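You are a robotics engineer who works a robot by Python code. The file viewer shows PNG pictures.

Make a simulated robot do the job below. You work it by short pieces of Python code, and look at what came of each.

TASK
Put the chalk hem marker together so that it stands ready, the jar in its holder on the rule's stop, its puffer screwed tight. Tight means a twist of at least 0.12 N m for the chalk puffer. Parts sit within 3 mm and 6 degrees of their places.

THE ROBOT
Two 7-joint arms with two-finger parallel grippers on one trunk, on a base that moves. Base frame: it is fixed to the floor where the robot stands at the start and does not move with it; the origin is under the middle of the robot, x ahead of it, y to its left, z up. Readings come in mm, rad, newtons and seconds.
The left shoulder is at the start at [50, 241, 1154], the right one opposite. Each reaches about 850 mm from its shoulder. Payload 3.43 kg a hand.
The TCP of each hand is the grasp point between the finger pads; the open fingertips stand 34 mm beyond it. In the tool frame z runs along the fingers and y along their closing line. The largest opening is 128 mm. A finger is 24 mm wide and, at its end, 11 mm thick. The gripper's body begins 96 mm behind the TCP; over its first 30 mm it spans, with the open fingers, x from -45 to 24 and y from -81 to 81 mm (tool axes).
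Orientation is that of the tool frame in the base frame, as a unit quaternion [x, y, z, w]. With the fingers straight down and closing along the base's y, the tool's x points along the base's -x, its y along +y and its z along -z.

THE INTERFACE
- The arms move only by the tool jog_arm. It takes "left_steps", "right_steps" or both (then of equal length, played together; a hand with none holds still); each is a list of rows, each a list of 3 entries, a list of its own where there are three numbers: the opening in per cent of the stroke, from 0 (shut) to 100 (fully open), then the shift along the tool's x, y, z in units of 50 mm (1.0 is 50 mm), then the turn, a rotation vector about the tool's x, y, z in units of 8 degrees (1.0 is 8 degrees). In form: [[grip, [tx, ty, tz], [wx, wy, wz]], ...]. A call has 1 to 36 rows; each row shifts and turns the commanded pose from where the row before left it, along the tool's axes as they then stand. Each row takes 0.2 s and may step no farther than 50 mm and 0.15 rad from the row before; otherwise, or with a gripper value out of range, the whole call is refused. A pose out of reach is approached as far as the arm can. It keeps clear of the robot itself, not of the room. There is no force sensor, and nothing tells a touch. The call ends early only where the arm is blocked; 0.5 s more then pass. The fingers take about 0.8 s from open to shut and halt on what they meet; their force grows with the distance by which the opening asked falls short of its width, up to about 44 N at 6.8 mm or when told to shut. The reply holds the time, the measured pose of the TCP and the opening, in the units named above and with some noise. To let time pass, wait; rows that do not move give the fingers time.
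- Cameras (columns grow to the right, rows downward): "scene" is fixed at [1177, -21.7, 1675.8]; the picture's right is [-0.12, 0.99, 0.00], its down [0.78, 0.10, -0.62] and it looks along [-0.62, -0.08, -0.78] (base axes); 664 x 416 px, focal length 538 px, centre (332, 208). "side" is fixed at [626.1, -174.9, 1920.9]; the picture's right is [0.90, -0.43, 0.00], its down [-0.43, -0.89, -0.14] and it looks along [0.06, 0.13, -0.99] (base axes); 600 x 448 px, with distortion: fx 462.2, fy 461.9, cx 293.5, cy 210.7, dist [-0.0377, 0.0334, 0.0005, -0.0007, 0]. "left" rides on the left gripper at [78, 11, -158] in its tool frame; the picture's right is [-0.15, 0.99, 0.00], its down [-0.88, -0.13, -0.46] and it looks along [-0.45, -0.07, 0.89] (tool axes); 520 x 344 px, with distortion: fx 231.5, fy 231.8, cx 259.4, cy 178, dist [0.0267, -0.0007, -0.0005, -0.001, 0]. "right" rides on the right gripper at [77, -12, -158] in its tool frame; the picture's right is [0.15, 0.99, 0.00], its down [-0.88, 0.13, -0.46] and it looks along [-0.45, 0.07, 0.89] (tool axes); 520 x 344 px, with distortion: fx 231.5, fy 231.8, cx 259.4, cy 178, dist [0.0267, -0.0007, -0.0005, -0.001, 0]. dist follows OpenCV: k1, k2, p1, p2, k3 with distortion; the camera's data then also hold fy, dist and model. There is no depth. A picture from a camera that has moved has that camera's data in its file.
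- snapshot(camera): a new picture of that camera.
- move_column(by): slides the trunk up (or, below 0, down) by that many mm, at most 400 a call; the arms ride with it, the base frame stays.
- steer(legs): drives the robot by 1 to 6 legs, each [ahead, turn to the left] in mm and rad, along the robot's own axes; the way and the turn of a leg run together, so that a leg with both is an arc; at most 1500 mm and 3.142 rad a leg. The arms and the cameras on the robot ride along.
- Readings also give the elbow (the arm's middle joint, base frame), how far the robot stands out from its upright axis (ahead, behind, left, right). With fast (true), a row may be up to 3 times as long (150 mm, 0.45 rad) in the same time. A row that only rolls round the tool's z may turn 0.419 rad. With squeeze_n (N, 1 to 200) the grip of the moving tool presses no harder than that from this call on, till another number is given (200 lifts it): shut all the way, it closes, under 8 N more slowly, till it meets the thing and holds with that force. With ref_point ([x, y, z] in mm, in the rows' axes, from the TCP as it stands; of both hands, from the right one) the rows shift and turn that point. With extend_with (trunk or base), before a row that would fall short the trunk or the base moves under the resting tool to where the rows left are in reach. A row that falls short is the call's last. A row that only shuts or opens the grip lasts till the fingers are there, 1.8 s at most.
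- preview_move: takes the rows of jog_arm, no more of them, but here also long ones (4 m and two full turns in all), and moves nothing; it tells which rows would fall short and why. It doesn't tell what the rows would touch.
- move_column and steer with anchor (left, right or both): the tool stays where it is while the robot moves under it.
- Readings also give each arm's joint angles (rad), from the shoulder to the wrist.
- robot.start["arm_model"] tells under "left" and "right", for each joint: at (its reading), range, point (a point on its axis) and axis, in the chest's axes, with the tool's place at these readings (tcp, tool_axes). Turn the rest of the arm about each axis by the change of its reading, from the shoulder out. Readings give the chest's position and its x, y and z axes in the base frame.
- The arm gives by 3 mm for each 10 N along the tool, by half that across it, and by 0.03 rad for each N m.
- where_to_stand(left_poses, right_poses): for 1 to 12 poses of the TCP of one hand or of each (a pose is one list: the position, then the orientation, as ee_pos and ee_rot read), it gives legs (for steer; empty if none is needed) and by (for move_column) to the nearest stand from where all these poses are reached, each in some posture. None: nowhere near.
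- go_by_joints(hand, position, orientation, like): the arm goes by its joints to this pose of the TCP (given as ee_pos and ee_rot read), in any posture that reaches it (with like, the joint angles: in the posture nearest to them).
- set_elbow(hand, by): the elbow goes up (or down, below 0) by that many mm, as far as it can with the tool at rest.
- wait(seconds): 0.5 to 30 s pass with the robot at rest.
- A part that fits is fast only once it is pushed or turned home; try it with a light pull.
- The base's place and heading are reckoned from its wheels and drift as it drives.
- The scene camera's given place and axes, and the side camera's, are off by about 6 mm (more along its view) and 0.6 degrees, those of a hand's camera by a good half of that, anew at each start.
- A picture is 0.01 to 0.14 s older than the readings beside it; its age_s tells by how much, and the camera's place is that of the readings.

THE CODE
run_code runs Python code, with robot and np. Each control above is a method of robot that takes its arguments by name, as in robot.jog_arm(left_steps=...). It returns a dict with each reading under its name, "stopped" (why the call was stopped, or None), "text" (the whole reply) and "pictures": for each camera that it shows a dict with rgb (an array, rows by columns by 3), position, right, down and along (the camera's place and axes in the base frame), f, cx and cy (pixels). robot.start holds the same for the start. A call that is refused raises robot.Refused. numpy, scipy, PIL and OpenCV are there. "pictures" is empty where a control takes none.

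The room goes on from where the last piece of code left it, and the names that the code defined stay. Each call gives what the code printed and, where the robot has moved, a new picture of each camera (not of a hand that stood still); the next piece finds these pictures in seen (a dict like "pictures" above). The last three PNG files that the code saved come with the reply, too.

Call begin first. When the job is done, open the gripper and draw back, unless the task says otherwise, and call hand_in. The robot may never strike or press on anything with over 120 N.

Request:
begin()

```text
The code runs in /workdir/runs/start0.
clock: 0.0
left_ee_pos: [541.2, 252.7, 1062.8]
left_ee_rot: [0.0, 1.0, 0.001, 0.0]
left_gripper_width: 128.3
left_joint angles: [1.607, 0.613, -1.143, 1.29, 1.47, -2.011, 0.661]
left_elbow: [311.4, 407.7, 1172.7]
right_ee_pos: [399.9, -187.1, 1129.0]
right_ee_rot: [0.001, 1.0, 0.0, -0.001]
right_gripper_width: 128.0
right_joint angles: [1.864, 0.716, -1.244, 1.794, -1.208, 2.011, -1.941]
right_elbow: [285.6, -429.6, 1227.5]
trunk travel left (down, up): [-325.0, 76.0]
robot x, y, heading: [-1.9, 0.6, -0.0]
stands out: [589.0, 280.0, 477.0, 498.0]
chest position: [-0.4, -0.3, 1153.6]
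chest axes: [[1.0, 0.0, 0.0], [0.0, 1.0, 0.0], [0.0, 0.0, 1.0]]
at 0 s; pictures: scene, right, left, side
```

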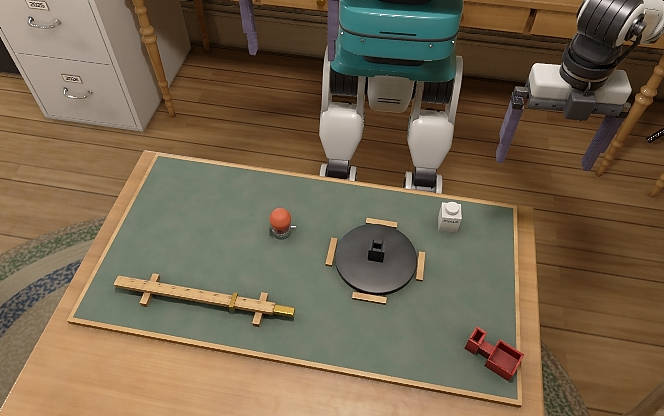

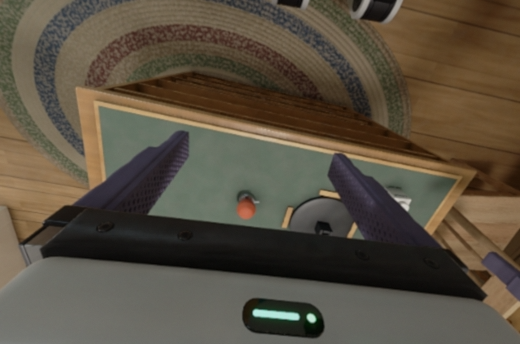

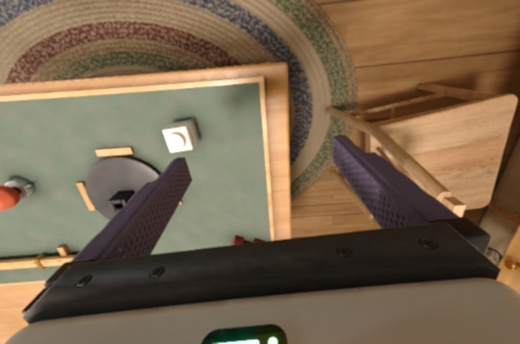

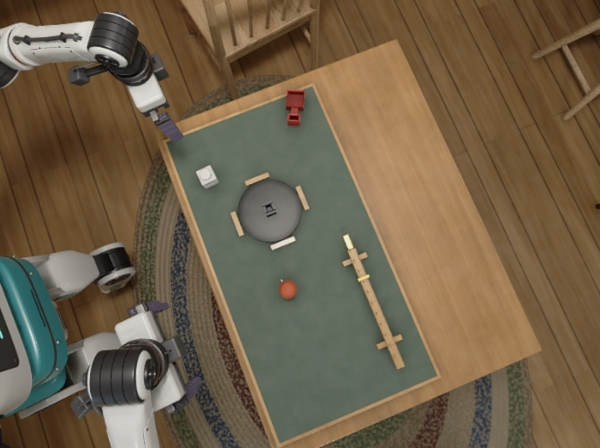

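```python
import numpy as np, cv2, json
from PIL import Image
print(robot.start.keys())
for k,v in robot.start.items():
    if k not in ('pictures','text'): print(k, v)
P=robot.start['pictures']
for c in P:
    print(c,{k:(v if k!='rgb' else v.shape) for k,v in P[c].items()})
def crop(img,x0,y0,x1,y1,s,name):
    im=Image.fromarray(img[y0:y1,x0:x1]).resize(((x1-x0)*s,(y1-y0)*s),Image.LANCZOS); im.save(name)
crop(P['scene']['rgb'],250,180,550,400,4,'a.png')
crop(P['scene']['rgb'],100,250,320,350,5,'b.png')
crop(P['side']['rgb'],170,70,430,390,4,'c.png')
```

```text
dict_keys(['stopped', 'text', 'clock', 'left_ee_pos', 'left_ee_rot', 'left_gripper_width', 'left_joint angles', 'left_elbow', 'right_ee_pos', 'right_ee_rot', 'right_gripper_width', 'right_joint angles', 'right_elbow', 'trunk travel left (down, up)', 'robot x, y, heading', 'stands out', 'chest position', 'chest axes', 'pictures', 'arm_model'])
stopped None
clock 0.0
left_ee_pos [541.2, 252.7, 1062.8]
left_ee_rot [0.0, 1.0, 0.001, 0.0]
left_gripper_width 128.3
left_joint angles [1.607, 0.613, -1.143, 1.29, 1.47, -2.011, 0.661]
left_elbow [311.4, 407.7, 1172.7]
right_ee_pos [399.9, -187.1, 1129.0]
right_ee_rot [0.001, 1.0, 0.0, -0.001]
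right_gripper_width 128.0
right_joint angles [1.864, 0.716, -1.244, 1.794, -1.208, 2.011, -1.941]
right_elbow [285.6, -429.6, 1227.5]
trunk travel left (down, up) [-325.0, 76.0]
robot x, y, heading [-1.9, 0.6, -0.0]
stands out [589.0, 280.0, 477.0, 498.0]
chest position [-0.4, -0.3, 1153.6]
chest axes [[1.0, 0.0, 0.0], [0.0, 1.0, 0.0], [0.0, 0.0, 1.0]]
arm_model {'left': {'at': [1.60762, 0.61296, -1.14302, 1.28927, 1.46992, -2.0101, 0.66113], 'range': [[-1.15192, 2.96706], [-0.40143, 2.56563], [-2.56563, 2.56563], [0.03491, 2.51327], [-2.86234, 2.86234], [-2.00713, 2.00713], [-3.00197, 3.00197]], 'point': [[50.0, 176.7, 0.0], [50.0, 241.1, 0.0], [126.0, 294.6, 2.8], [313.6, 404.6, 18.0], [395.1, 366.5, 57.0], [540.9, 253.2, 143.8], [540.9, 253.2, 88.8]], 'axis': [[0.0, -1.0, 0.0], [-0.0369, 0.0, 0.9993], [-0.8174, -0.5753, -0.0302], [0.2721, -0.3393, -0.9005], [-0.7149, 0.5551, -0.4252], [-0.6135, -0.7897, 0.0004], [0.0003, 0.0003, 1.0]], 'slides': [False, False, False, False, False, False, False], 'tcp': [540.8, 253.2, -92.2], 'tool_axes': [[-1.0, -0.0007, 0.0003], [-0.0007, 1.0, -0.0003], [-0.0003, -0.0003, -1.0]]}, 'right': {'at': [1.86384, 0.71471, -1.24477, 1.7949, -1.20777, 2.00992, -1.94133], 'range': [[-1.15192, 2.96706], [-0.40143, 2.56563], [-2.56563, 2.56563], [0.03491, 2.51327], [-2.86234, 2.86234], [-2.00713, 2.00713], [-3.00197, 3.00197]], 'point': [[50.0, -176.8, 0.0], [50.0, -241.2, 0.0], [117.2, -302.1, 20.3], [284.2, -430.0, 77.4], [332.1, -358.7, 124.6], [399.1, -186.7, 211.4], [399.1, -186.6, 156.4]], 'axis': [[0.0, -1.0, 0.0], [0.2889, 0.0, -0.9574], [0.7231, -0.6554, 0.2182], [-0.4747, -0.2419, 0.8463], [0.3287, 0.8432, 0.4254], [-0.9318, 0.3629, 0.0007], [-0.0005, 0.0005, -1.0]], 'slides': [False, False, False, False, False, False, False], 'tcp': [399.0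, -186.6, -24.6], 'tool_axes': [[-1.0, 0.0009, 0.0005], [0.0009, 1.0, 0.0005], [-0.0005, 0.0005, -1.0]]}}
scene {'position': array([1177. ,  -21.7, 1675.8]), 'right': array([-0.1236,  0.9923,  0.    ]), 'down': array([ 0.7763,  0.0967, -0.6228]), 'along': array([-0.6181, -0.077 , -0.7824]), 'f': 537.5, 'cx': 332.0, 'cy': 208.0, 'age_s': 0.039, 'rgb': (416, 664, 3)}
right {'position': array([ 321.2, -197.8, 1287.3]), 'right': array([-1.462e-01,  9.893e-01,  9.000e-04]), 'down': array([0.881 , 0.1297, 0.455 ]), 'along': array([ 0.45  ,  0.0673, -0.8905]), 'f': 231.5, 'cx': 259.4, 'cy': 178.0, 'fy': 231.8, 'dist': array([ 0.0267, -0.0007, -0.0005, -0.001 ,  0.    ]), 'model': 'radial', 'age_s': 0.022, 'rgb': (344, 520, 3)}
left {'position': array([ 463.7,  265.4, 1218.7]), 'right': array([ 1.457e-01,  9.893e-01, -8.000e-04]), 'down': array([ 0.8807, -0.1293,  0.4558]), 'along': array([ 0.4509, -0.0672, -0.89  ]), 'f': 231.5, 'cx': 259.4, 'cy': 178.0, 'fy': 231.8, 'dist': array([ 0.0267, -0.0007, -0.0005, -0.001 ,  0.    ]), 'model': 'radial', 'age_s': 0.041, 'rgb': (344, 520, 3)}
side {'position': array([ 626.1, -174.9, 1920.9]), 'right': array([ 0.9019, -0.432 ,  0.    ]), 'down': array([-0.4274, -0.8924, -0.1445]), 'along': array([ 0.0624,  0.1303, -0.9895]), 'f': 462.2, 'cx': 293.5, 'cy': 210.7, 'fy': 461.9, 'dist': array([-0.0377,  0.0334,  0.0005, -0.0007,  0.    ]), 'model': 'radial', 'age_s': 0.043, 'rgb': (448, 600, 3)}
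at 0 s; pictures: a.png, b.png, c.png
```

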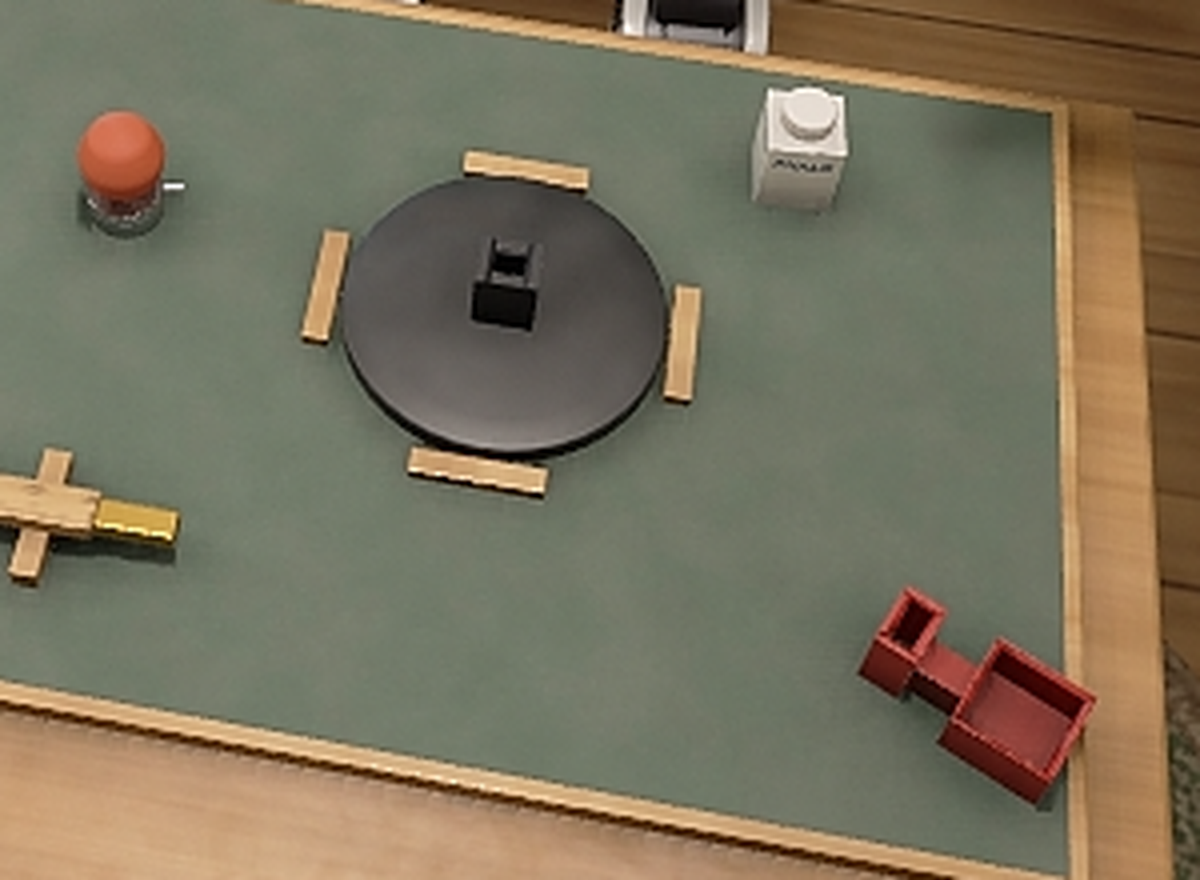

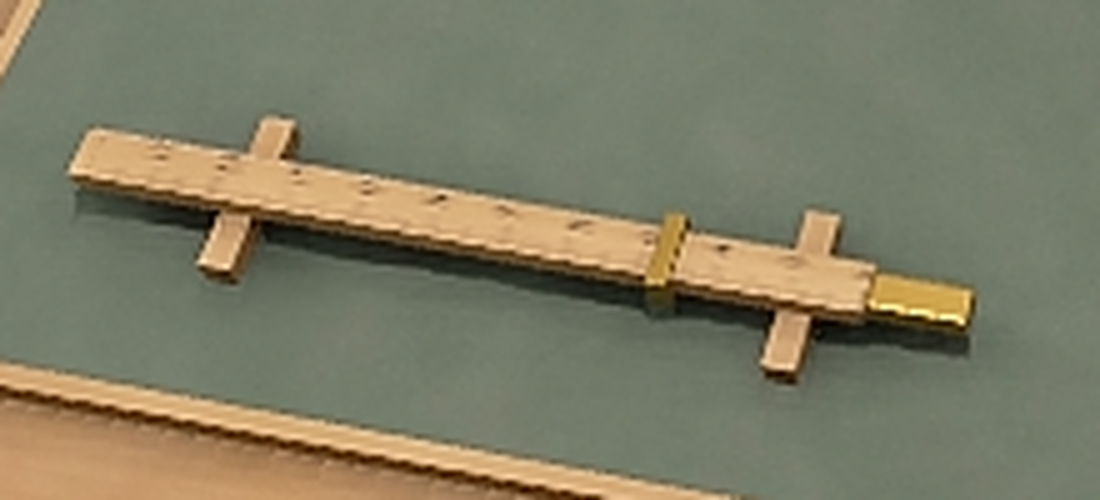

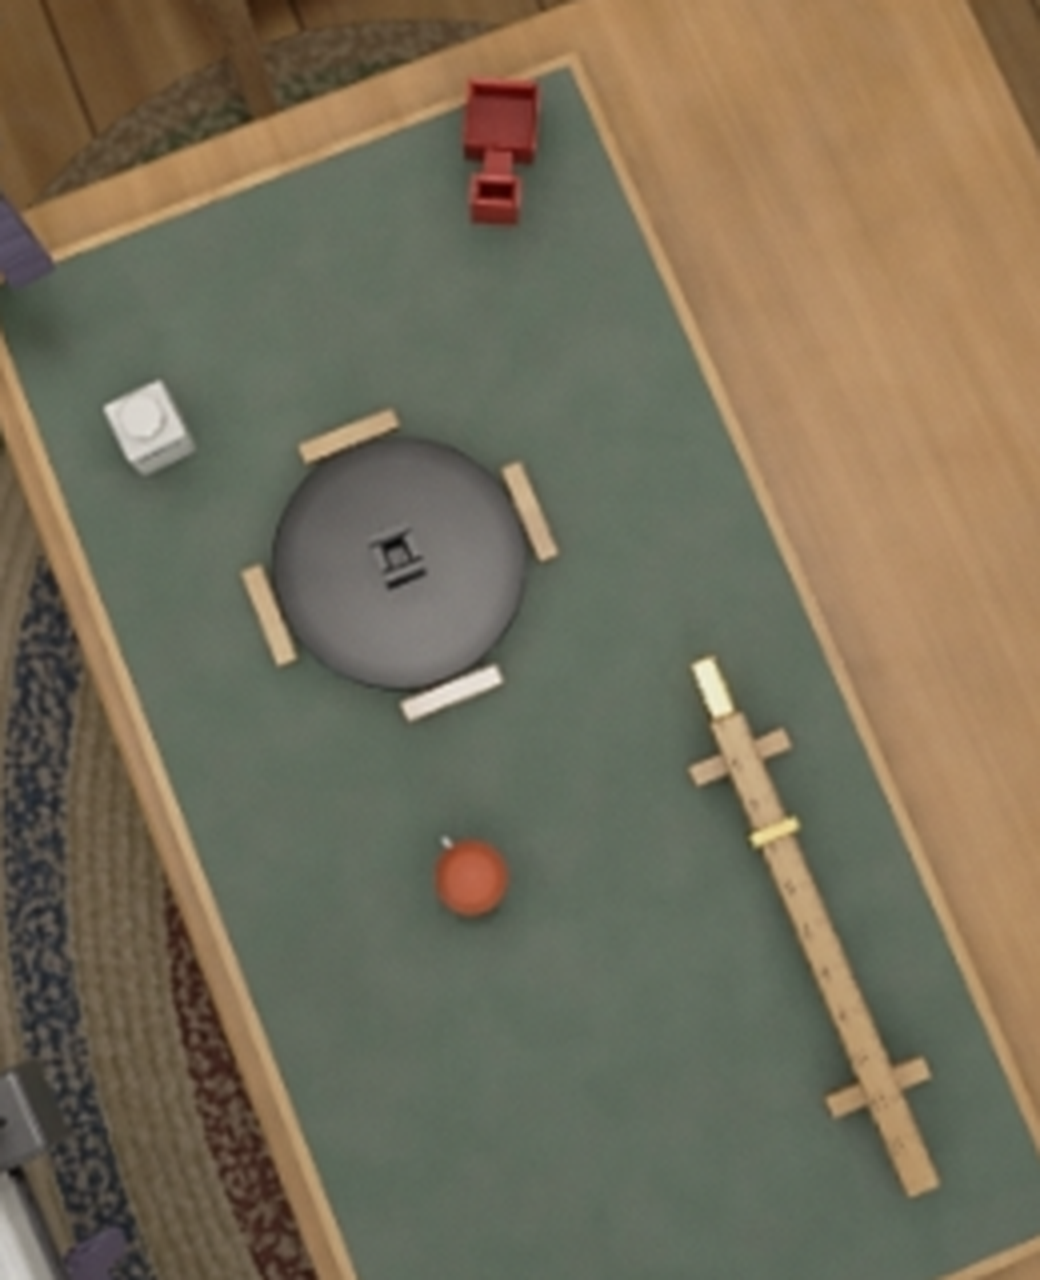

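```python
from scipy.spatial.transform import Rotation as Rot
def ray(cam,u,v):
    f=cam['f']; fy=cam.get('fy',f)
    if 'dist' in cam:
        K=np.array([[f,0,cam['cx']],[0,fy,cam['cy']],[0,0,1]])
        x,y=cv2.undistortPoints(np.array([[[u,v]]],float),K,np.array(cam['dist'],float))[0,0]
    else: x,y=(u-cam['cx'])/f,(v-cam['cy'])/fy
    d=x*np.array(cam['right'])+y*np.array(cam['down'])+np.array(cam['along'])
    return np.array(cam['position'],float),d/np.linalg.norm(d)
def proj(cam,p):
    p=np.atleast_2d(np.array(p,float))-np.array(cam['position'])
    x=p@np.array(cam['right']);y=p@np.array(cam['down']);z=p@np.array(cam['along'])
    x=x/z;y=y/z
    if 'dist' in cam:
        k1,k2,p1,p2,k3=cam['dist'];r2=x*x+y*y;s=1+k1*r2+k2*r2*r2+k3*r2**3
        x,y=x*s+2*p1*x*y+p2*(r2+2*x*x),y*s+p1*(r2+2*y*y)+2*p2*x*y
    return np.stack([cam['cx']+cam['f']*x,cam['cy']+cam.get('fy',cam['f'])*y],1)
def tri(obs):
    A=np.zeros((3,3));b=np.zeros(3);rs=[]
    for cam,u,v in obs:
        o,d=ray(cam,u,v);M=np.eye(3)-np.outer(d,d);A+=M;b+=M@o;rs.append((o,M))
    p=np.linalg.solve(A,b)
    return p.round(1),[round(float(np.linalg.norm(M@(p-o))),1) for o,M in rs]
def onz(cam,u,v,z):
    o,d=ray(cam,u,v);return (o+d*(z-o[2])/d[2]).round(1)
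S=P['scene'];D=P['side']
def A(x,y):return (S,250+x/4-.5,180+y/4-.5)
def B(x,y):return (S,100+x/5-.5,250+y/5-.5)
def C(x,y):return (D,170+x/4-.5,70+y/4-.5)
pts={'socket':[A(511,261),C(394,550)],'jar top':[A(810,108),C(140,415)],'bulb':[A(121,153),C(471,877)],'nozzle':[A(185,186),C(444,838)],
'sleeve':[A(912,622),C(495,190)],'cup':[A(1019,706),C(501,114)],'tenon end':[B(973,305),C(703,660)],'rule top':[B(80,152),C(923,1190)],'collar':[B(668,245),C(775,831)],
'mat corner':[(S,519,404),C(573,58)],'mat corner2':[(S,69,321),(D,440,378)],'cleat':[A(684,342),C(349,434)],'cleat2':[A(478,468),C(530,511)],'cleat3':[A(526,168),C(268,615)],'cleat4':[A(326,285),C(451,691)]}
for k,o in pts.items(): print(k,tri(o))
crop(P['left']['rgb'],0,90,260,290,4,'a.png')
crop(P['right']['rgb'],200,160,420,260,5,'b.png')
```

```text
socket (array([642.5,  -9.7, 909.4]), [0.2, 0.2])
jar top (array([547.3, 118.6, 917.1]), [0.1, 0.1])
bulb (array([ 603.8, -188.8,  907. ]), [0.9, 0.9])
nozzle (array([ 598.7, -162.7,  879.5]), [1.6, 1.6])
sleeve (array([784.8, 157.9, 896.9]), [0.1, 0.1])
cup (array([809.7, 200.5, 887.2]), [0.9, 0.9])
tenon end (array([ 772.6, -136. ,  885.1]), [1.6, 1.6])
rule top (array([ 752.1, -447.2,  883.5]), [1.0, 1.0])
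collar (array([ 765.6, -238.7,  889.5]), [1.4, 1.4])
mat corner (array([870.1, 225.3, 856.7]), [0.7, 0.7])
mat corner2 (array([ 823.5, -512.2,  855.5]), [3.3, 3.3])
cleat (array([648.6,  69.9, 869.5]), [0.2, 0.2])
cleat2 (array([723.4, -15.9, 870.6]), [0.8, 0.8])
cleat3 (array([562.1,  -6.1, 871. ]), [0.4, 0.4])
cleat4 (array([637.9, -90.8, 869.3]), [0.1, 0.1])
at 0 s; pictures: a.png, b.png
```

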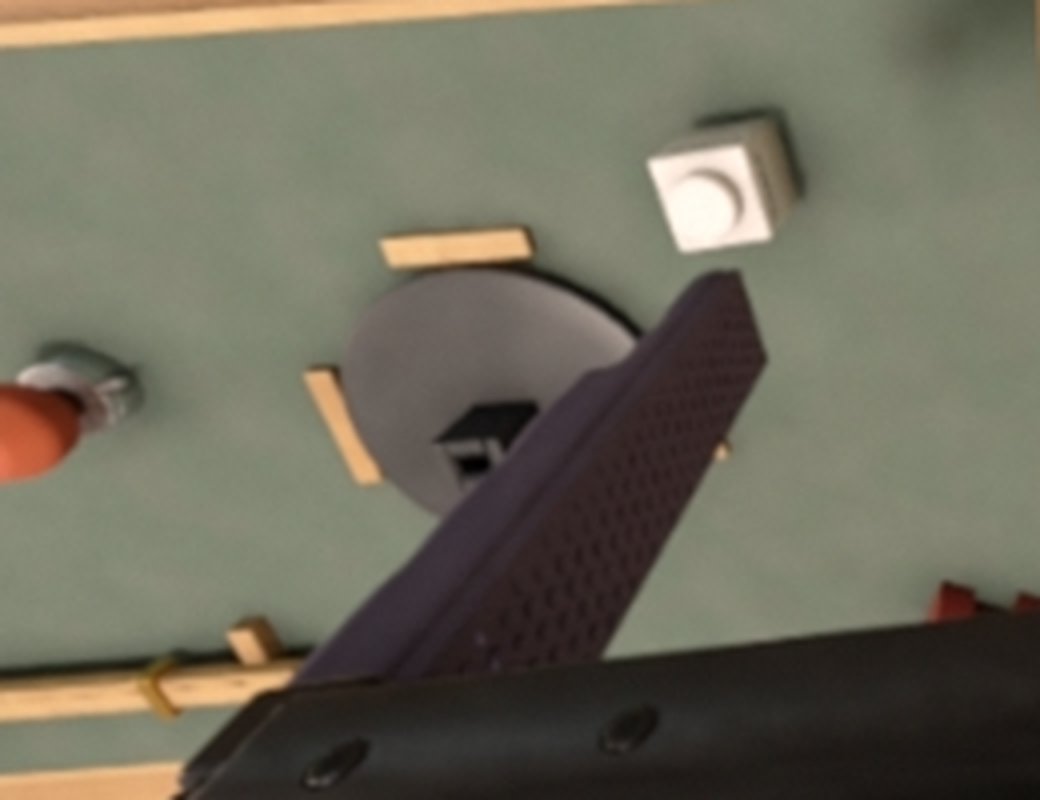

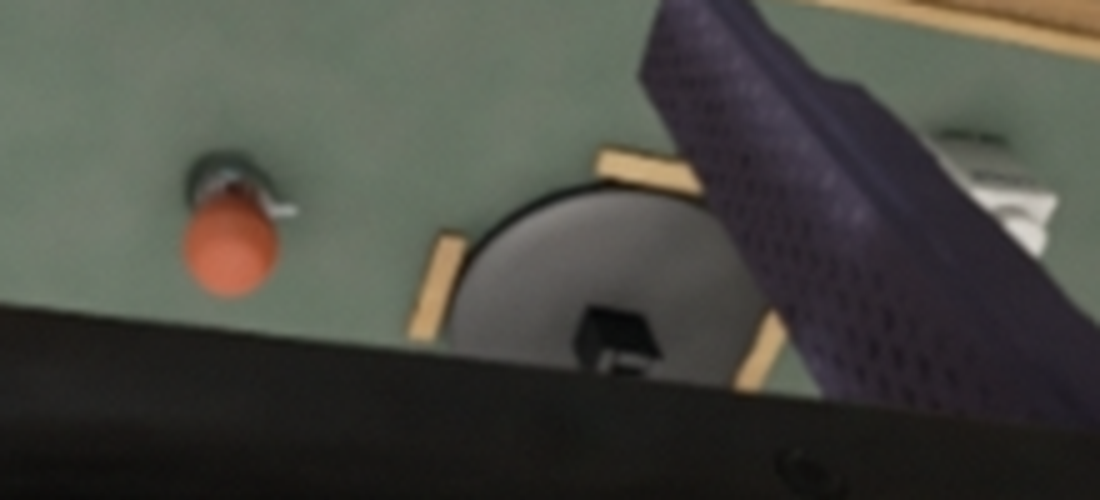

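```python
print('table near corners',tri([(S,533,208),(D,160,138)]), onz(S,143,151,850), onz(S,533,208,850))
print('wheel front', onz(D,136,262,80), onz(D,136,262,0), tri([(D,118,266),(S,424,182)]))
Rr=P['right'];Ll=P['left']
print('cabinet foot',onz(Rr,190,72,0),onz(Rr,340,110,0), 'wheels', onz(Rr,378,22,60),onz(Rr,293,6,60))
def qd(yaw): # fingers down, yaw deg
    return (Rot.from_euler('z',yaw,degrees=True)*Rot.from_quat([0,1,0,0]))
def pose(p,R): return [float(x) for x in p]+[float(x) for x in R.as_quat()]
print(robot.where_to_stand(left_poses=[pose([547,118,900],qd(0)),pose([800,200,890],qd(0))],right_poses=[pose([604,-189,880],qd(0)),pose([760,-300,885],qd(90))])['text'])
crop(Rr['rgb'],60,0,480,200,3,'a.png')
```

```text
table near corners (array([479.3, 276.9, 849.2]), [11.3, 11.3]) [ 419.7 -524.5  850. ] [475.8 288.7 850. ]
wheel front [ 88.6 152.   80. ] [ 65.2 166.3   0. ] (array([170.8,  95.3, 552.2]), [14.8, 14.8])
cabinet foot [ 431.7 -532.5    0. ] [500.2 270.8   0. ] wheels [108.9 297.2  60. ] [105.6 -82.9  60. ]
legs: None
by: None
at 0 s; pictures: scene, side, a.png
```

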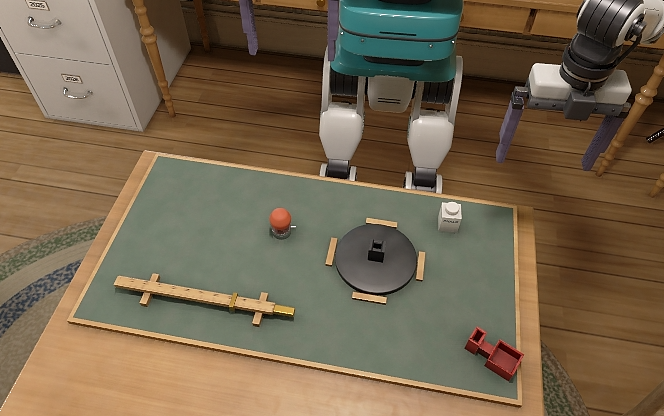

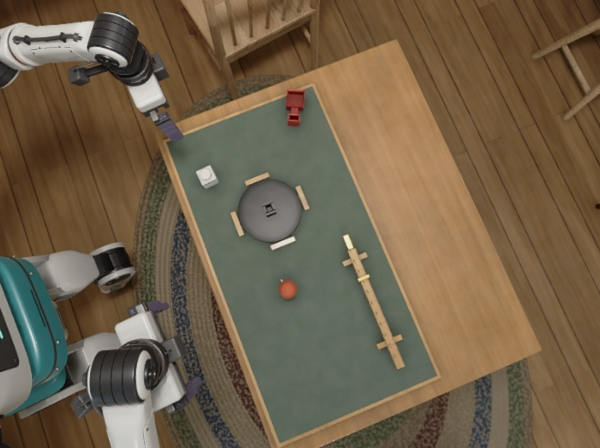

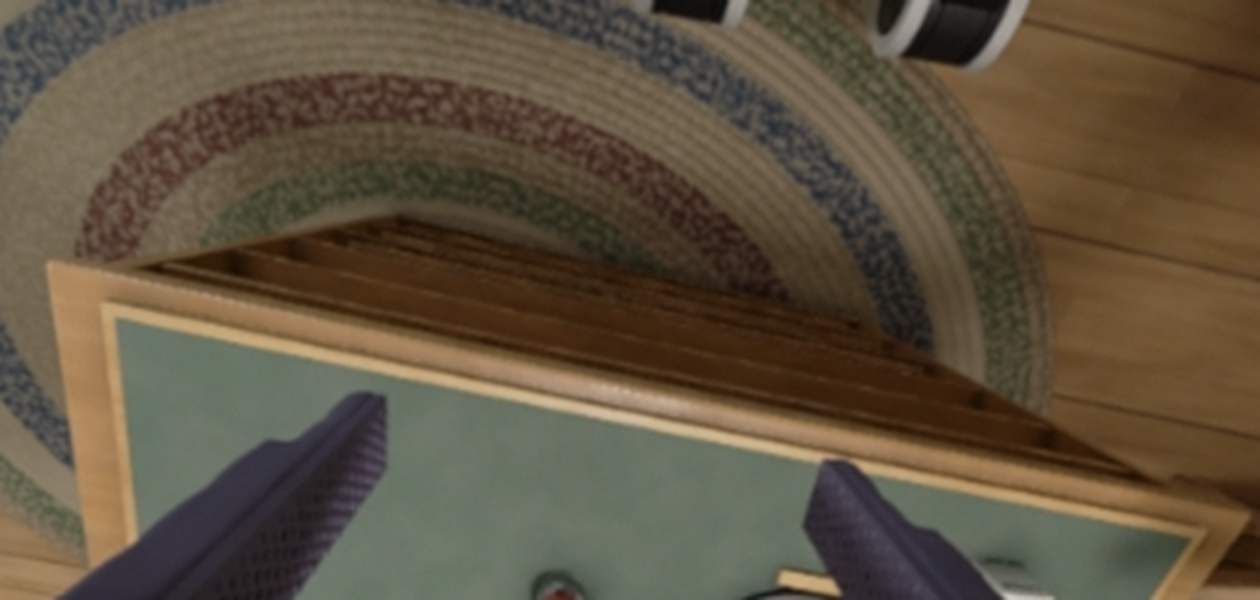

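```python
print([onz(D,66,312,z) for z in (800,900,1000,1100,1200)])
print([onz(S,393,82,z) for z in (800,900,1000,1100,1200)])
print([onz(S,428,165,z) for z in (100,200,300,400,500,600)])
AM=robot.start['arm_model']
from scipy.optimize import least_squares
def fk(h,q,chest=np.array([0,0,1153.6]),full=False):
    m=AM[h];R=np.eye(3);t=np.zeros(3);pts=[]
    for i in range(7):
        a=np.array(m['axis'][i]);a=a/np.linalg.norm(a);p=np.array(m['point'][i])
        pts.append(R@p+t+chest)
        Ri=Rot.from_rotvec(a*(q[i]-m['at'][i])).as_matrix()
        t=R@(p-Ri@p)+t;R=R@Ri
    p=R@np.array(m['tcp'])+t+chest;Rt=R@np.array(m['tool_axes']).T
    return (p,Rt,pts) if full else (p,Rt)
def ik(h,p,R,q0,chest,w=0.5):
    lo,hi=np.array(AM[h]['range']).T;Rm=R.as_matrix();q0=np.clip(q0,lo+1e-3,hi-1e-3)
    def f(q):
        pp,RR=fk(h,q,chest)
        return np.r_[pp-p,200*Rot.from_matrix(RR@Rm.T).as_rotvec(),w*(q-q0)]
    s=least_squares(f,q0,bounds=(lo,hi),max_nfev=60)
    return s.x,float(np.linalg.norm(s.fun[:6]))
st=dict(robot.start)
for h in ('left','right'): print(fk(h,st[h+'_joint angles'],np.array(st['chest position']))[0])
crop(S['rgb'],290,0,490,210,4,'a.png')
crop(D['rgb'],0,220,230,448,4,'b.png')
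```

```text
[array([100.5, -13.2, 800. ]), array([147.4, -27.6, 900. ]), array([ 194.3,  -42. , 1000. ]), array([ 241.2,  -56.4, 1100. ]), array([ 288.1,  -70.9, 1200. ])]
[array([ 56.7,  -3.9, 800. ]), array([184.6,  -5.9, 900. ]), array([ 312.5,   -8. , 1000. ]), array([ 440.4,  -10. , 1100. ]), array([ 568.3,  -12. , 1200. ])]
[array([-333.6,  177.3,  100. ]), array([-237.8,  164.6,  200. ]), array([-141.9,  152. ,  300. ]), array([-46. , 139.4, 400. ]), array([ 49.8, 126.8, 500. ]), array([145.7, 114.1, 600. ])]
[ 540.09294992  252.90717756 1061.12764093]
[ 398.790175   -187.54910498 1129.36139571]
at 0 s; pictures: a.png, b.png
```

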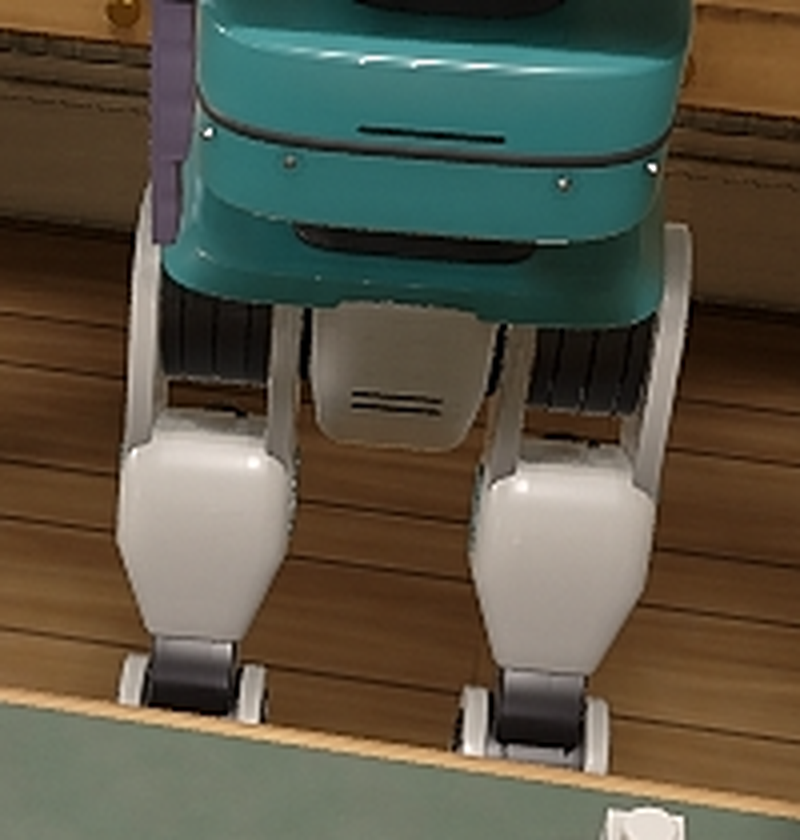

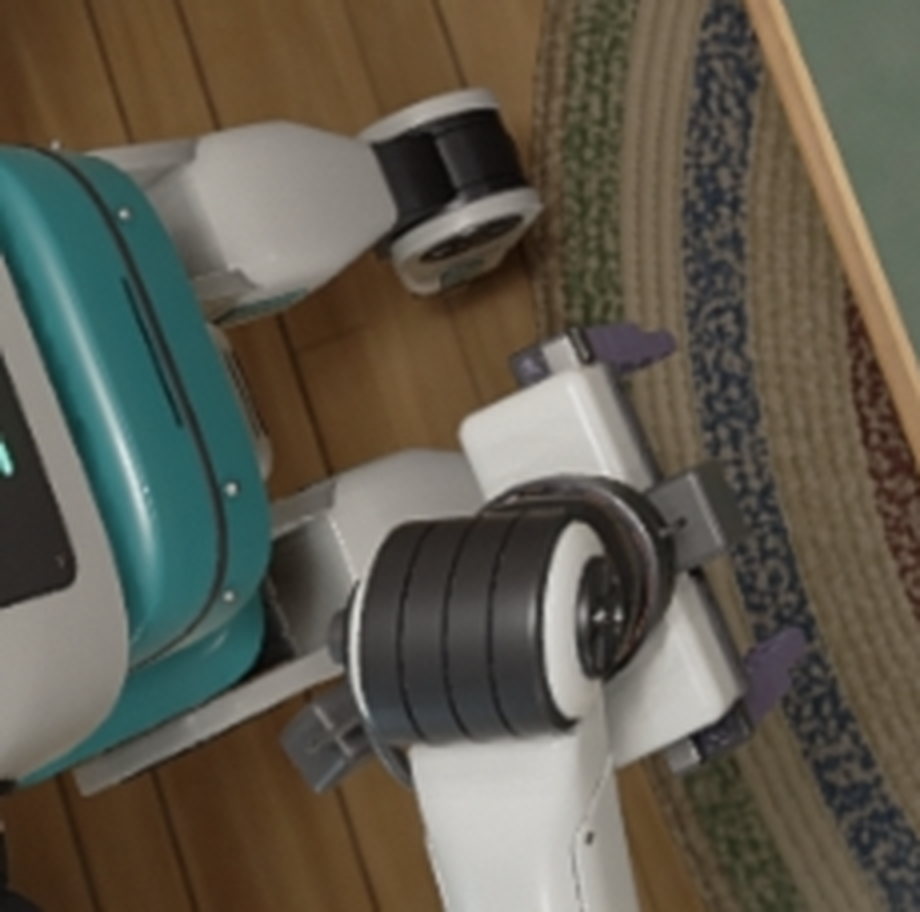

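```python
def frame(z,x=None,y=None):
    z=np.array(z,float);z/=np.linalg.norm(z)
    if y is not None:
        y=np.array(y,float);y-=z*(y@z);y/=np.linalg.norm(y);x=np.cross(y,z)
    else:
        x=np.array(x,float);x-=z*(x@z);x/=np.linalg.norm(x);y=np.cross(z,x)
    return Rot.from_matrix(np.stack([x,y,z],1))
def dirv(az,tilt): # azimuth of finger direction, tilt from straight down
    a,t=np.radians([az,tilt]);return np.array([np.cos(a)*np.sin(t),np.sin(a)*np.sin(t),-np.cos(t)])
def tf(az,tilt,cam_up=True): # fingers toward az, tilted; closing line horizontal; camera above (or below)
    a=np.radians(az);fw=np.array([np.cos(a),np.sin(a),0]);z=dirv(az,tilt)
    x=fw*np.cos(np.radians(tilt))+np.array([0,0,1])*np.sin(np.radians(tilt))
    return frame(z,x=x if cam_up else -x)
rng=np.random.default_rng(0)
def margin(h,q):
    lo,hi=np.array(AM[h]['range']).T;return np.minimum(q-lo,hi-q)
def feas(h,p,R,chest,n=12):
    lo,hi=np.array(AM[h]['range']).T;out=[]
    for i in range(n):
        q0=np.array(st[h+'_joint angles']) if i==0 else rng.uniform(lo,hi)*0.7+0.3*(lo+hi)/2
        q,e=ik(h,np.array(p,float),R,q0,np.array(chest,float),w=0.2)
        if e<1.5: out.append((round(margin(h,q).min(),2),i,q.round(2).tolist(),fk(h,q,np.array(chest,float),True)[2][3].round().tolist()))
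    return out
import time
t0=time.time()
ch=[200,0,1200]
tests=[('right',[762,-290,885],tf(86,45,True)),('right',[762,-290,885],tf(86,45,False)),('right',[642,-10,1060],tf(86,45,True)),('right',[642,-10,1060],tf(86,45,False)),
('left',[810,200,880],tf(240,45,True)),('left',[645,40,1220],tf(266,45,True)),('left',[645,40,990],tf(266,45,True)),('right',[604,-189,885],qd(0))]
for h,p,R in tests:
    o=feas(h,p,R,ch,6);print(h,p,len(o));[print('   ',x) for x in o[:4]]
print(time.time()-t0)
```

```text
right [762, -290, 885] 6
    (np.float64(0.67), 0, [1.15, 0.83, -1.28, 0.92, -0.98, 1.34, -1.61], [456.0, -457.0, 1113.0])
    (np.float64(0.7), 1, [1.42, 0.83, -1.86, 0.92, -0.56, 1.21, -1.75], [470.0, -457.0, 1160.0])
    (np.float64(0.0), 2, [1.69, 0.16, 2.57, 0.92, 1.32, 1.49, -2.45], [554.0, -303.0, 1219.0])
    (np.float64(0.25), 3, [1.5, -0.01, 2.04, 0.92, -1.29, -1.75, 0.7], [559.0, -257.0, 1169.0])
right [762, -290, 885] 2
    (np.float64(0.32), 4, [0.82, 0.58, -0.32, 0.92, 1.42, -1.69, -1.53], [454.0, -407.0, 1035.0])
    (np.float64(0.36), 5, [0.84, 0.63, -0.42, 0.92, 1.52, -1.64, -1.53], [453.0, -416.0, 1042.0])
right [642, -10, 1060] 5
    (np.float64(0.61), 0, [1.43, 0.74, -1.31, 1.9, -1.32, 1.03, -0.41], [490.0, -436.0, 1171.0])
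    (np.float64(0.61), 1, [1.49, 0.75, -1.38, 1.9, -1.28, 0.98, -0.43], [489.0, -439.0, 1184.0])
    (np.float64(0.61), 2, [1.59, 0.76, -1.51, 1.9, -1.21, 0.91, -0.46], [488.0, -441.0, 1206.0])
    (np.float64(0.0), 3, [-1.15, 2.44, 1.14, 1.9, -0.83, 0.64, -0.69], [480.0, -428.0, 1293.0])
right [642, -10, 1060] 3
    (np.float64(0.32), 2, [0.85, 0.33, -0.5, 1.9, 1.35, -1.69, -0.41], [483.0, -333.0, 1017.0])
    (np.float64(0.35), 3, [0.86, 0.36, -0.53, 1.9, 1.37, -1.66, -0.4], [484.0, -340.0, 1022.0])
    (np.float64(0.34), 4, [2.16, 0.62, -2.23, 1.9, -0.53, 0.54, 2.23], [474.0, -409.0, 1336.0])
left [810, 200, 880] 0
left [645, 40, 1220] 4
    (np.float64(0.38), 0, [1.64, 0.64, -1.05, 1.62, 2.09, -1.45, 2.62], [508.0, 413.0, 1227.0])
    (np.float64(0.1), 2, [-0.87, 2.46, 1.19, 1.62, -0.44, 1.1, -0.91], [448.0, 421.0, 1358.0])
    (np.float64(0.23), 3, [1.35, 0.41, -0.57, 1.62, -1.37, 1.78, -0.4], [536.0, 354.0, 1154.0])
    (np.float64(0.13), 5, [-0.97, 2.44, 1.33, 1.62, -0.56, 1.14, -0.83], [458.0, 427.0, 1337.0])
left [645, 40, 990] 5
    (np.float64(0.59), 0, [1.07, 0.72, -1.05, 1.8, 1.75, -1.2, 2.41], [469.0, 433.0, 1092.0])
    (np.float64(0.71), 1, [1.13, 0.74, -1.13, 1.8, -1.35, 1.16, -0.74], [471.0, 437.0, 1104.0])
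    (np.float64(0.59), 3, [1.03, 0.7, -1.0, 1.8, 1.72, -1.24, 2.42], [468.0, 429.0, 1083.0])
    (np.float64(0.28), 4, [0.68, 0.34, -0.42, 1.8, 1.34, -1.73, 2.4], [449.0, 336.0, 981.0])
right [604, -189, 885] 3
    (np.float64(0.52), 0, [1.35, 0.83, -1.57, 1.99, -1.77, 1.48, -1.97], [469.0, -456.0, 1151.0])
    (np.float64(0.41), 2, [1.19, 0.82, -1.38, 1.99, 1.3, -1.59, 1.14], [462.0, -454.0, 1120.0])
    (np.float64(0.08), 3, [0.76, 0.66, -0.84, 1.99, 1.05, -1.93, 1.0], [436.0, -419.0, 1025.0])
8.608562707901001
at 0 s; pictures: none, as the robot has not moved
```

```python
def upd(r):
    global st
    for k,v in r.items():
        if k not in('pictures',): st[k]=v
    if r.get('stopped'): print('STOPPED:',r['stopped'])
    return r
r=upd(robot.steer(legs=[[200,0]]))
print(r['text'])
```

```text
STOPPED: stopped in leg 1: the robot was blocked (the scanner: something stands in the base's way); the commanded pose is now the measured one
clock: 5.8
left_ee_pos: [714.1, 251.8, 1061.9]
left_ee_rot: [0.001, 1.0, 0.001, 0.0]
left_gripper_width: 128.3
left_joint angles: [1.607, 0.613, -1.143, 1.29, 1.47, -2.011, 0.661]
left_elbow: [488.5, 404.8, 1174.7]
right_ee_pos: [570.9, -188.5, 1129.1]
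right_ee_rot: [0.002, 1.0, 0.0, -0.001]
right_gripper_width: 128.0
right_joint angles: [1.864, 0.716, -1.244, 1.794, -1.208, 2.011, -1.941]
right_elbow: [454.9, -431.2, 1232.9]
trunk travel left (down, up): [-325.0, 76.0]
robot x, y, heading: [171.0, -2.9, -0.002]
stands out: [589.0, 280.0, 477.0, 498.0]
chest position: [173.0, -1.3, 1153.8]
chest axes: [[1.0, -0.0023, 0.0], [0.0023, 1.0, 0.0], [0.0, 0.0, 1.0]]
stopped in leg 1: the robot was blocked (the scanner: something stands in the base's way); the commanded pose is now the measured one
at 6 s; pictures: scene, right, left, side
```

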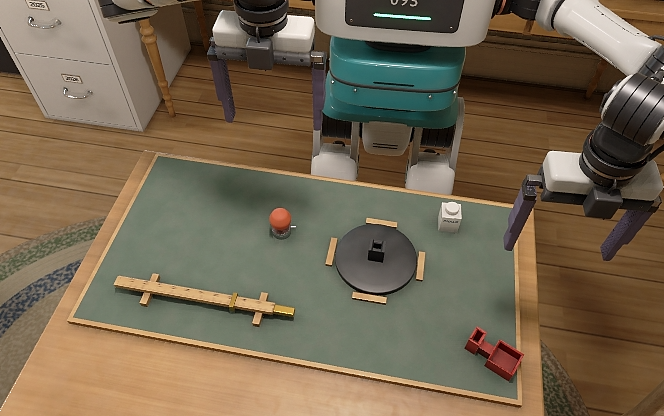

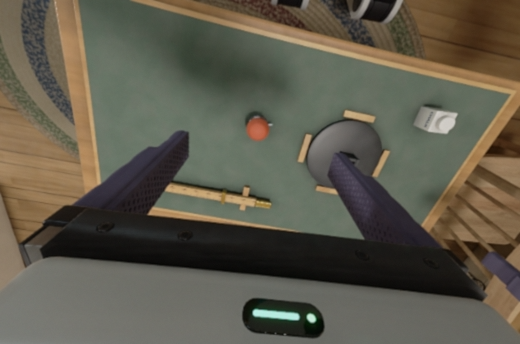

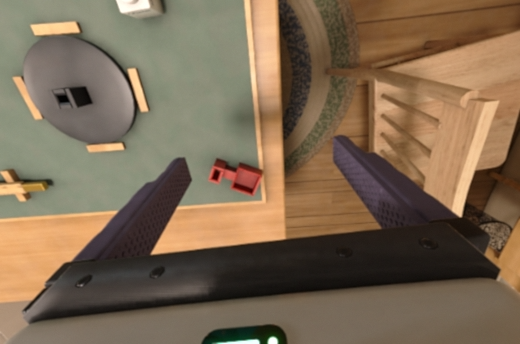

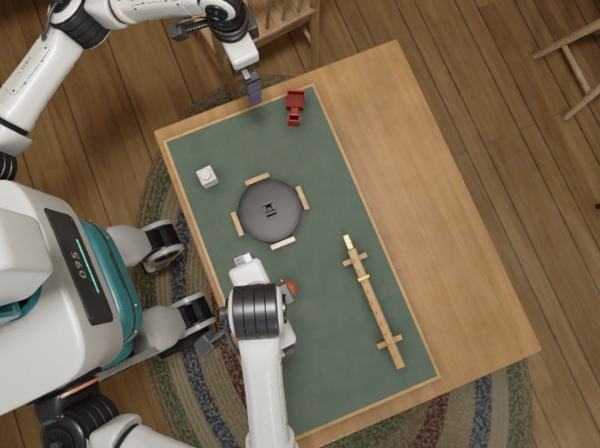

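```python
cmd={};grip={'left':100.,'right':100.}
def meas(h): return np.array(st[h+'_ee_pos'],float),Rot.from_quat(st[h+'_ee_rot'])
def sync(h): cmd[h]=meas(h)
sync('left');sync('right')
def plan(h,p,R,step=35,rstep=0.13,g=None,start=None,n=None):
    p0,R0=start or cmd[h];p=np.array(p,float)
    rv=(R0.inv()*R).as_rotvec()
    if n is None: n=max(1,int(np.ceil(np.linalg.norm(p-p0)/step)),int(np.ceil(np.linalg.norm(rv)/rstep)))
    rows=[];g=grip[h] if g is None else g
    for i in range(n):
        Ri=R0*Rot.from_rotvec(rv*i/n)
        rows.append([float(g),(Ri.inv().apply((p-p0)/n)/50).tolist(),(np.degrees(rv/n)/8).tolist()])
    return rows
def adv(h,rows):
    p,R=cmd[h]
    for g,t,w in rows:
        p=p+R.apply(np.array(t)*50);R=R*Rot.from_rotvec(np.radians(np.array(w)*8))
    cmd[h]=(p,R);grip[h]=rows[-1][0]
pics={}
def report(h):
    p,R=meas(h);pc,Rc=cmd[h]
    print(h,'p',p,'err',(p-pc).round(1),'rerr deg',np.degrees((R*Rc.inv()).as_rotvec()).round(2),'w',st[h+'_gripper_width'],'q',np.round(st[h+'_joint angles'],2),'chest z',st['chest position'][2])
def run(h,rows,quiet=False,**kw):
    for i in range(0,len(rows),36):
        rr=rows[i:i+36]
        r=upd(robot.jog_arm(**{h+'_steps':rr},**kw));adv(h,rr);pics.update(r['pictures'])
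        if r['stopped']:
            report(h);sync(h);raise RuntimeError('stopped')
    if not quiet: report(h)
    return r
def go(h,p,R=None,step=35,rstep=0.13,g=None,quiet=False,**kw):
    return run(h,plan(h,p,cmd[h][1] if R is None else R,step,rstep,g),quiet,**kw)
def rel(h,d,**kw): return go(h,cmd[h][0]+np.array(d,float),**kw)
def setg(h,g,**kw): return run(h,[[float(g),[0,0,0],[0,0,0]]],**kw)
def prev(h,*poses):
    rows=[];s=cmd[h]
    for p,R in poses:
        rows+=plan(h,p,R,step=100,rstep=0.4,start=s);s=(np.array(p,float),R)
    print(robot.preview_move(**{h+'_steps':rows})['text'])
def snap(c):
    r=upd(robot.snapshot(camera=c));pics[c]=r['pictures'][c];return pics[c]
prev('right',([590,-189,960],qd(0)))
prev('left',([730,180,950],tf(0,15,False)))
```

```text
every row is in reach
every row is in reach
at 6 s; pictures: scene, side
```

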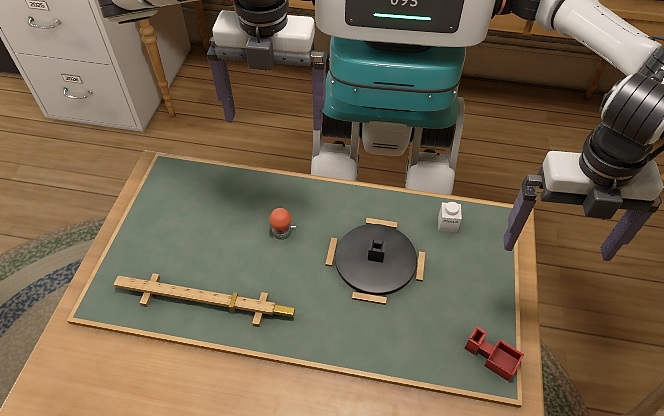

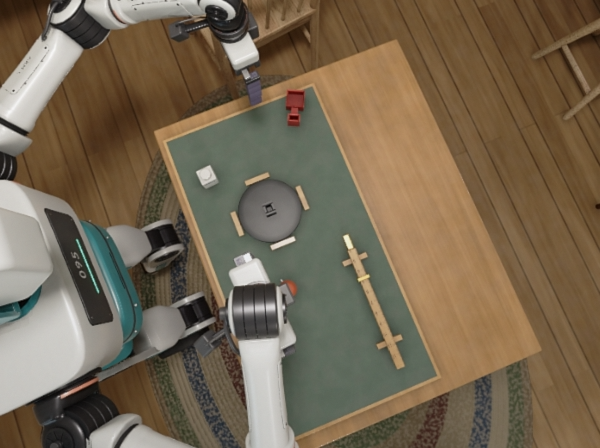

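```python
go('right',[620,-189,960],qd(0))
go('left',[775,180,945],tf(0,18,False))
V={}
def keep(name,c): V[name]=snap(c);return V[name]
def zoom(cam,p,half=50,s=8,name='a.png',marks=None):
    u,v=proj(cam,p)[0];H,W=cam['rgb'].shape[:2]
    x0=int(max(0,min(W-2*half,u-half)));y0=int(max(0,min(H-2*half,v-half)))
    im=np.array(Image.fromarray(cam['rgb'][y0:y0+2*half,x0:x0+2*half]).resize((2*half*s,2*half*s),Image.BICUBIC))
    if marks is not None:
        for m in proj(cam,marks): cv2.drawMarker(im,(int((m[0]-x0+.5)*s),int((m[1]-y0+.5)*s)),(0,255,255),cv2.MARKER_CROSS,10,1)
    Image.fromarray(im).save(name);print(name,'x0,y0,s',x0,y0,s)
    return lambda x,y:(cam,x0+x/s-.5,y0+y/s-.5)
Z1=zoom(keep('puf1','right'),[604,-189,885],50,8,'a.png')
Z2=zoom(keep('hol1','left'),[798,180,880],60,8,'b.png')
```

```text
right p [ 620.  -188.6  957.3] err [-0.   0.4 -2.7] rerr deg [-0.11  0.23 -0.23] w 128.0 q [ 1.71  0.76 -1.62  1.83 -1.46  1.59 -2.07] chest z 1152.5
left p [774.8 178.2 943.1] err [-0.2 -1.8 -1.9] rerr deg [-0.13  0.05  0.1 ] w 128.3 q [ 1.44  0.57 -1.34  1.45  1.21 -1.51  0.85] chest z 1157.3
a.png x0,y0,s 211 79 8
b.png x0,y0,s 201 88 8
at 9 s; pictures: scene, right, left, side, a.png, b.png
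```

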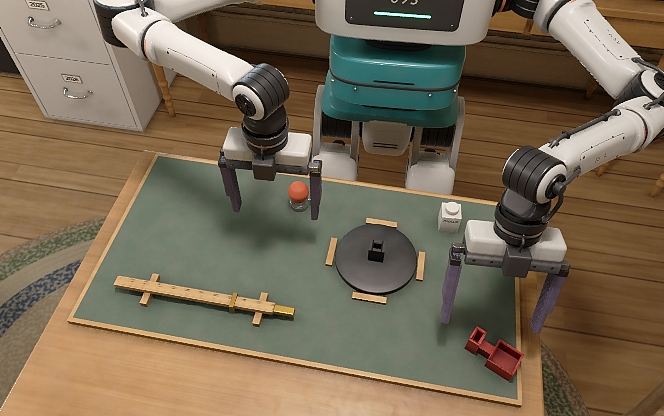

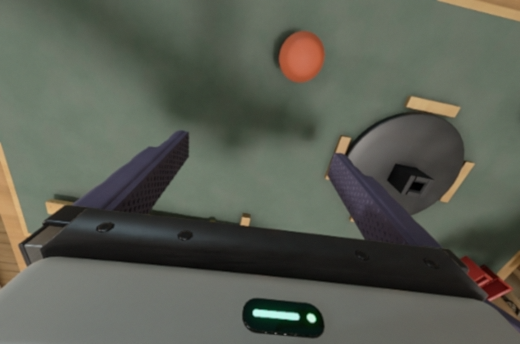

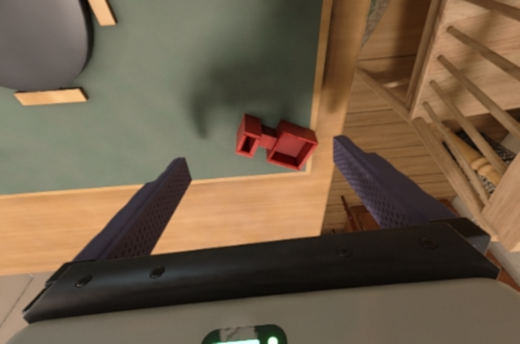

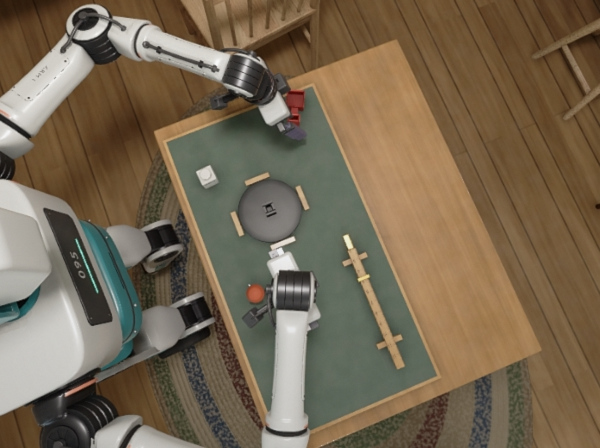

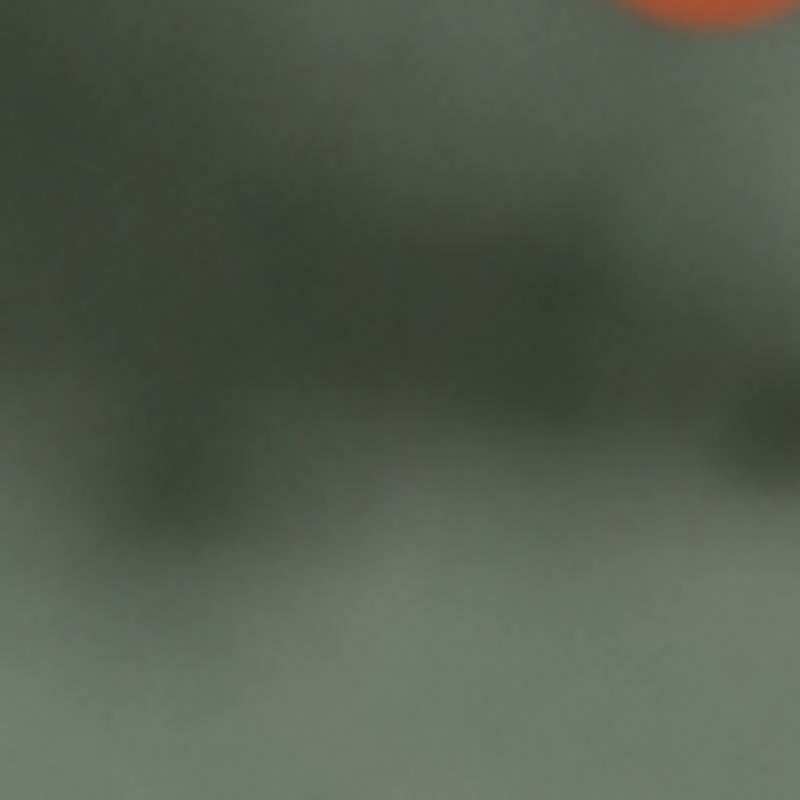

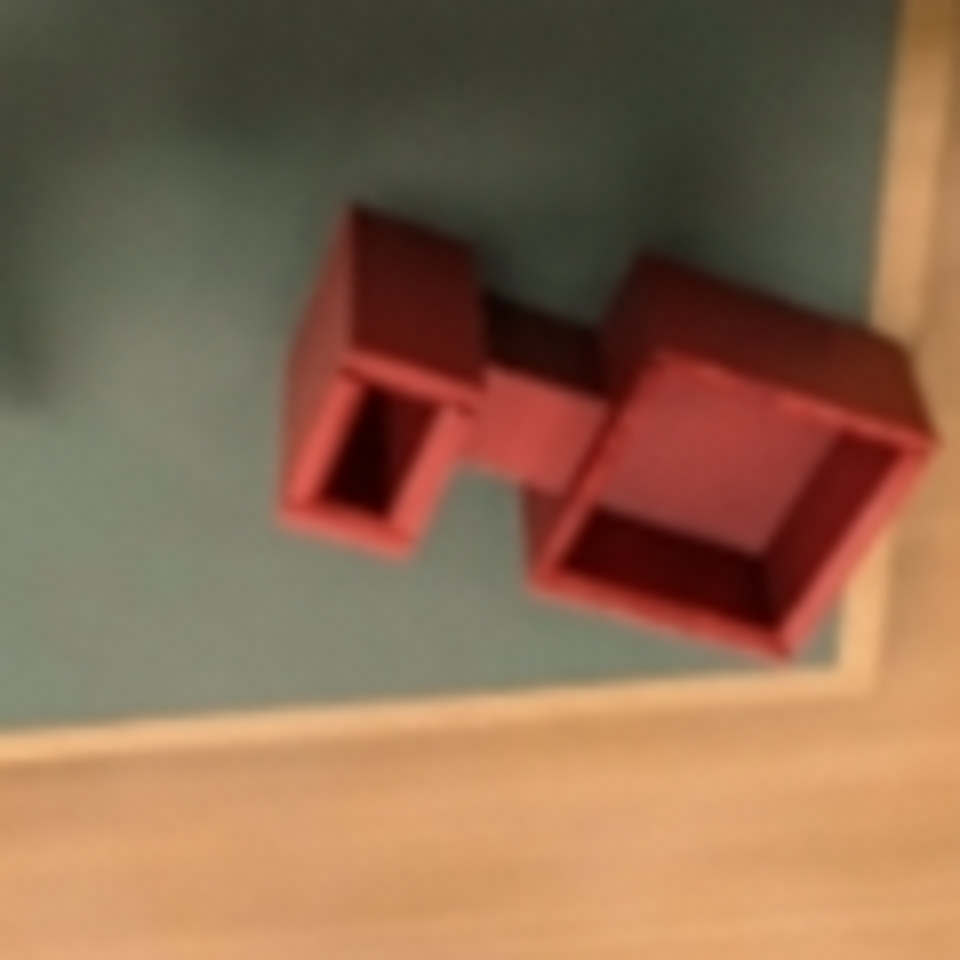

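```python
S2=snap('scene');D2=snap('side');R2=snap('right')
def bulb(cam,near=None):
    im=cam['rgb'].astype(int);m=((im[...,0]-im[...,1]>65)&(im[...,0]>140)&(im[...,1]>55)&(im[...,1]-im[...,2]>12)&(im[...,1]<0.62*im[...,0])).astype(np.uint8)
    n,l,s,c=cv2.connectedComponentsWithStats(m)
    if near is None: i=1+np.argmax(s[1:,4])
    else:
        d=np.linalg.norm(c-proj(cam,near)[0],axis=1);d[0]=1e9;d[s[:,4]<30]=1e9;i=np.argmin(d)
    return cam,c[i][0],c[i][1]
o=[bulb(c,[550,-170,905]) for c in (S2,D2,R2)];print([x[1:] for x in o],tri(o))
pb=tri(o)[0]
zoom(S2,pb,30,12,'a.png');zoom(D2,pb,30,12,'b.png');zoom(R2,pb,50,8,'c.png')
```

```text
[(np.float64(297.9128787878788), np.float64(190.28030303030303)), (np.float64(255.06951871657753), np.float64(293.10695187165777)), (np.float64(300.79506511309114), np.float64(57.7039067854695))] (array([ 536.6, -167.2,  907.8]), [1.4, 1.1, 0.6])
a.png x0,y0,s 267 160 12
b.png x0,y0,s 224 262 12
c.png x0,y0,s 251 8 8
at 9 s; pictures: a.png, b.png, c.png
```

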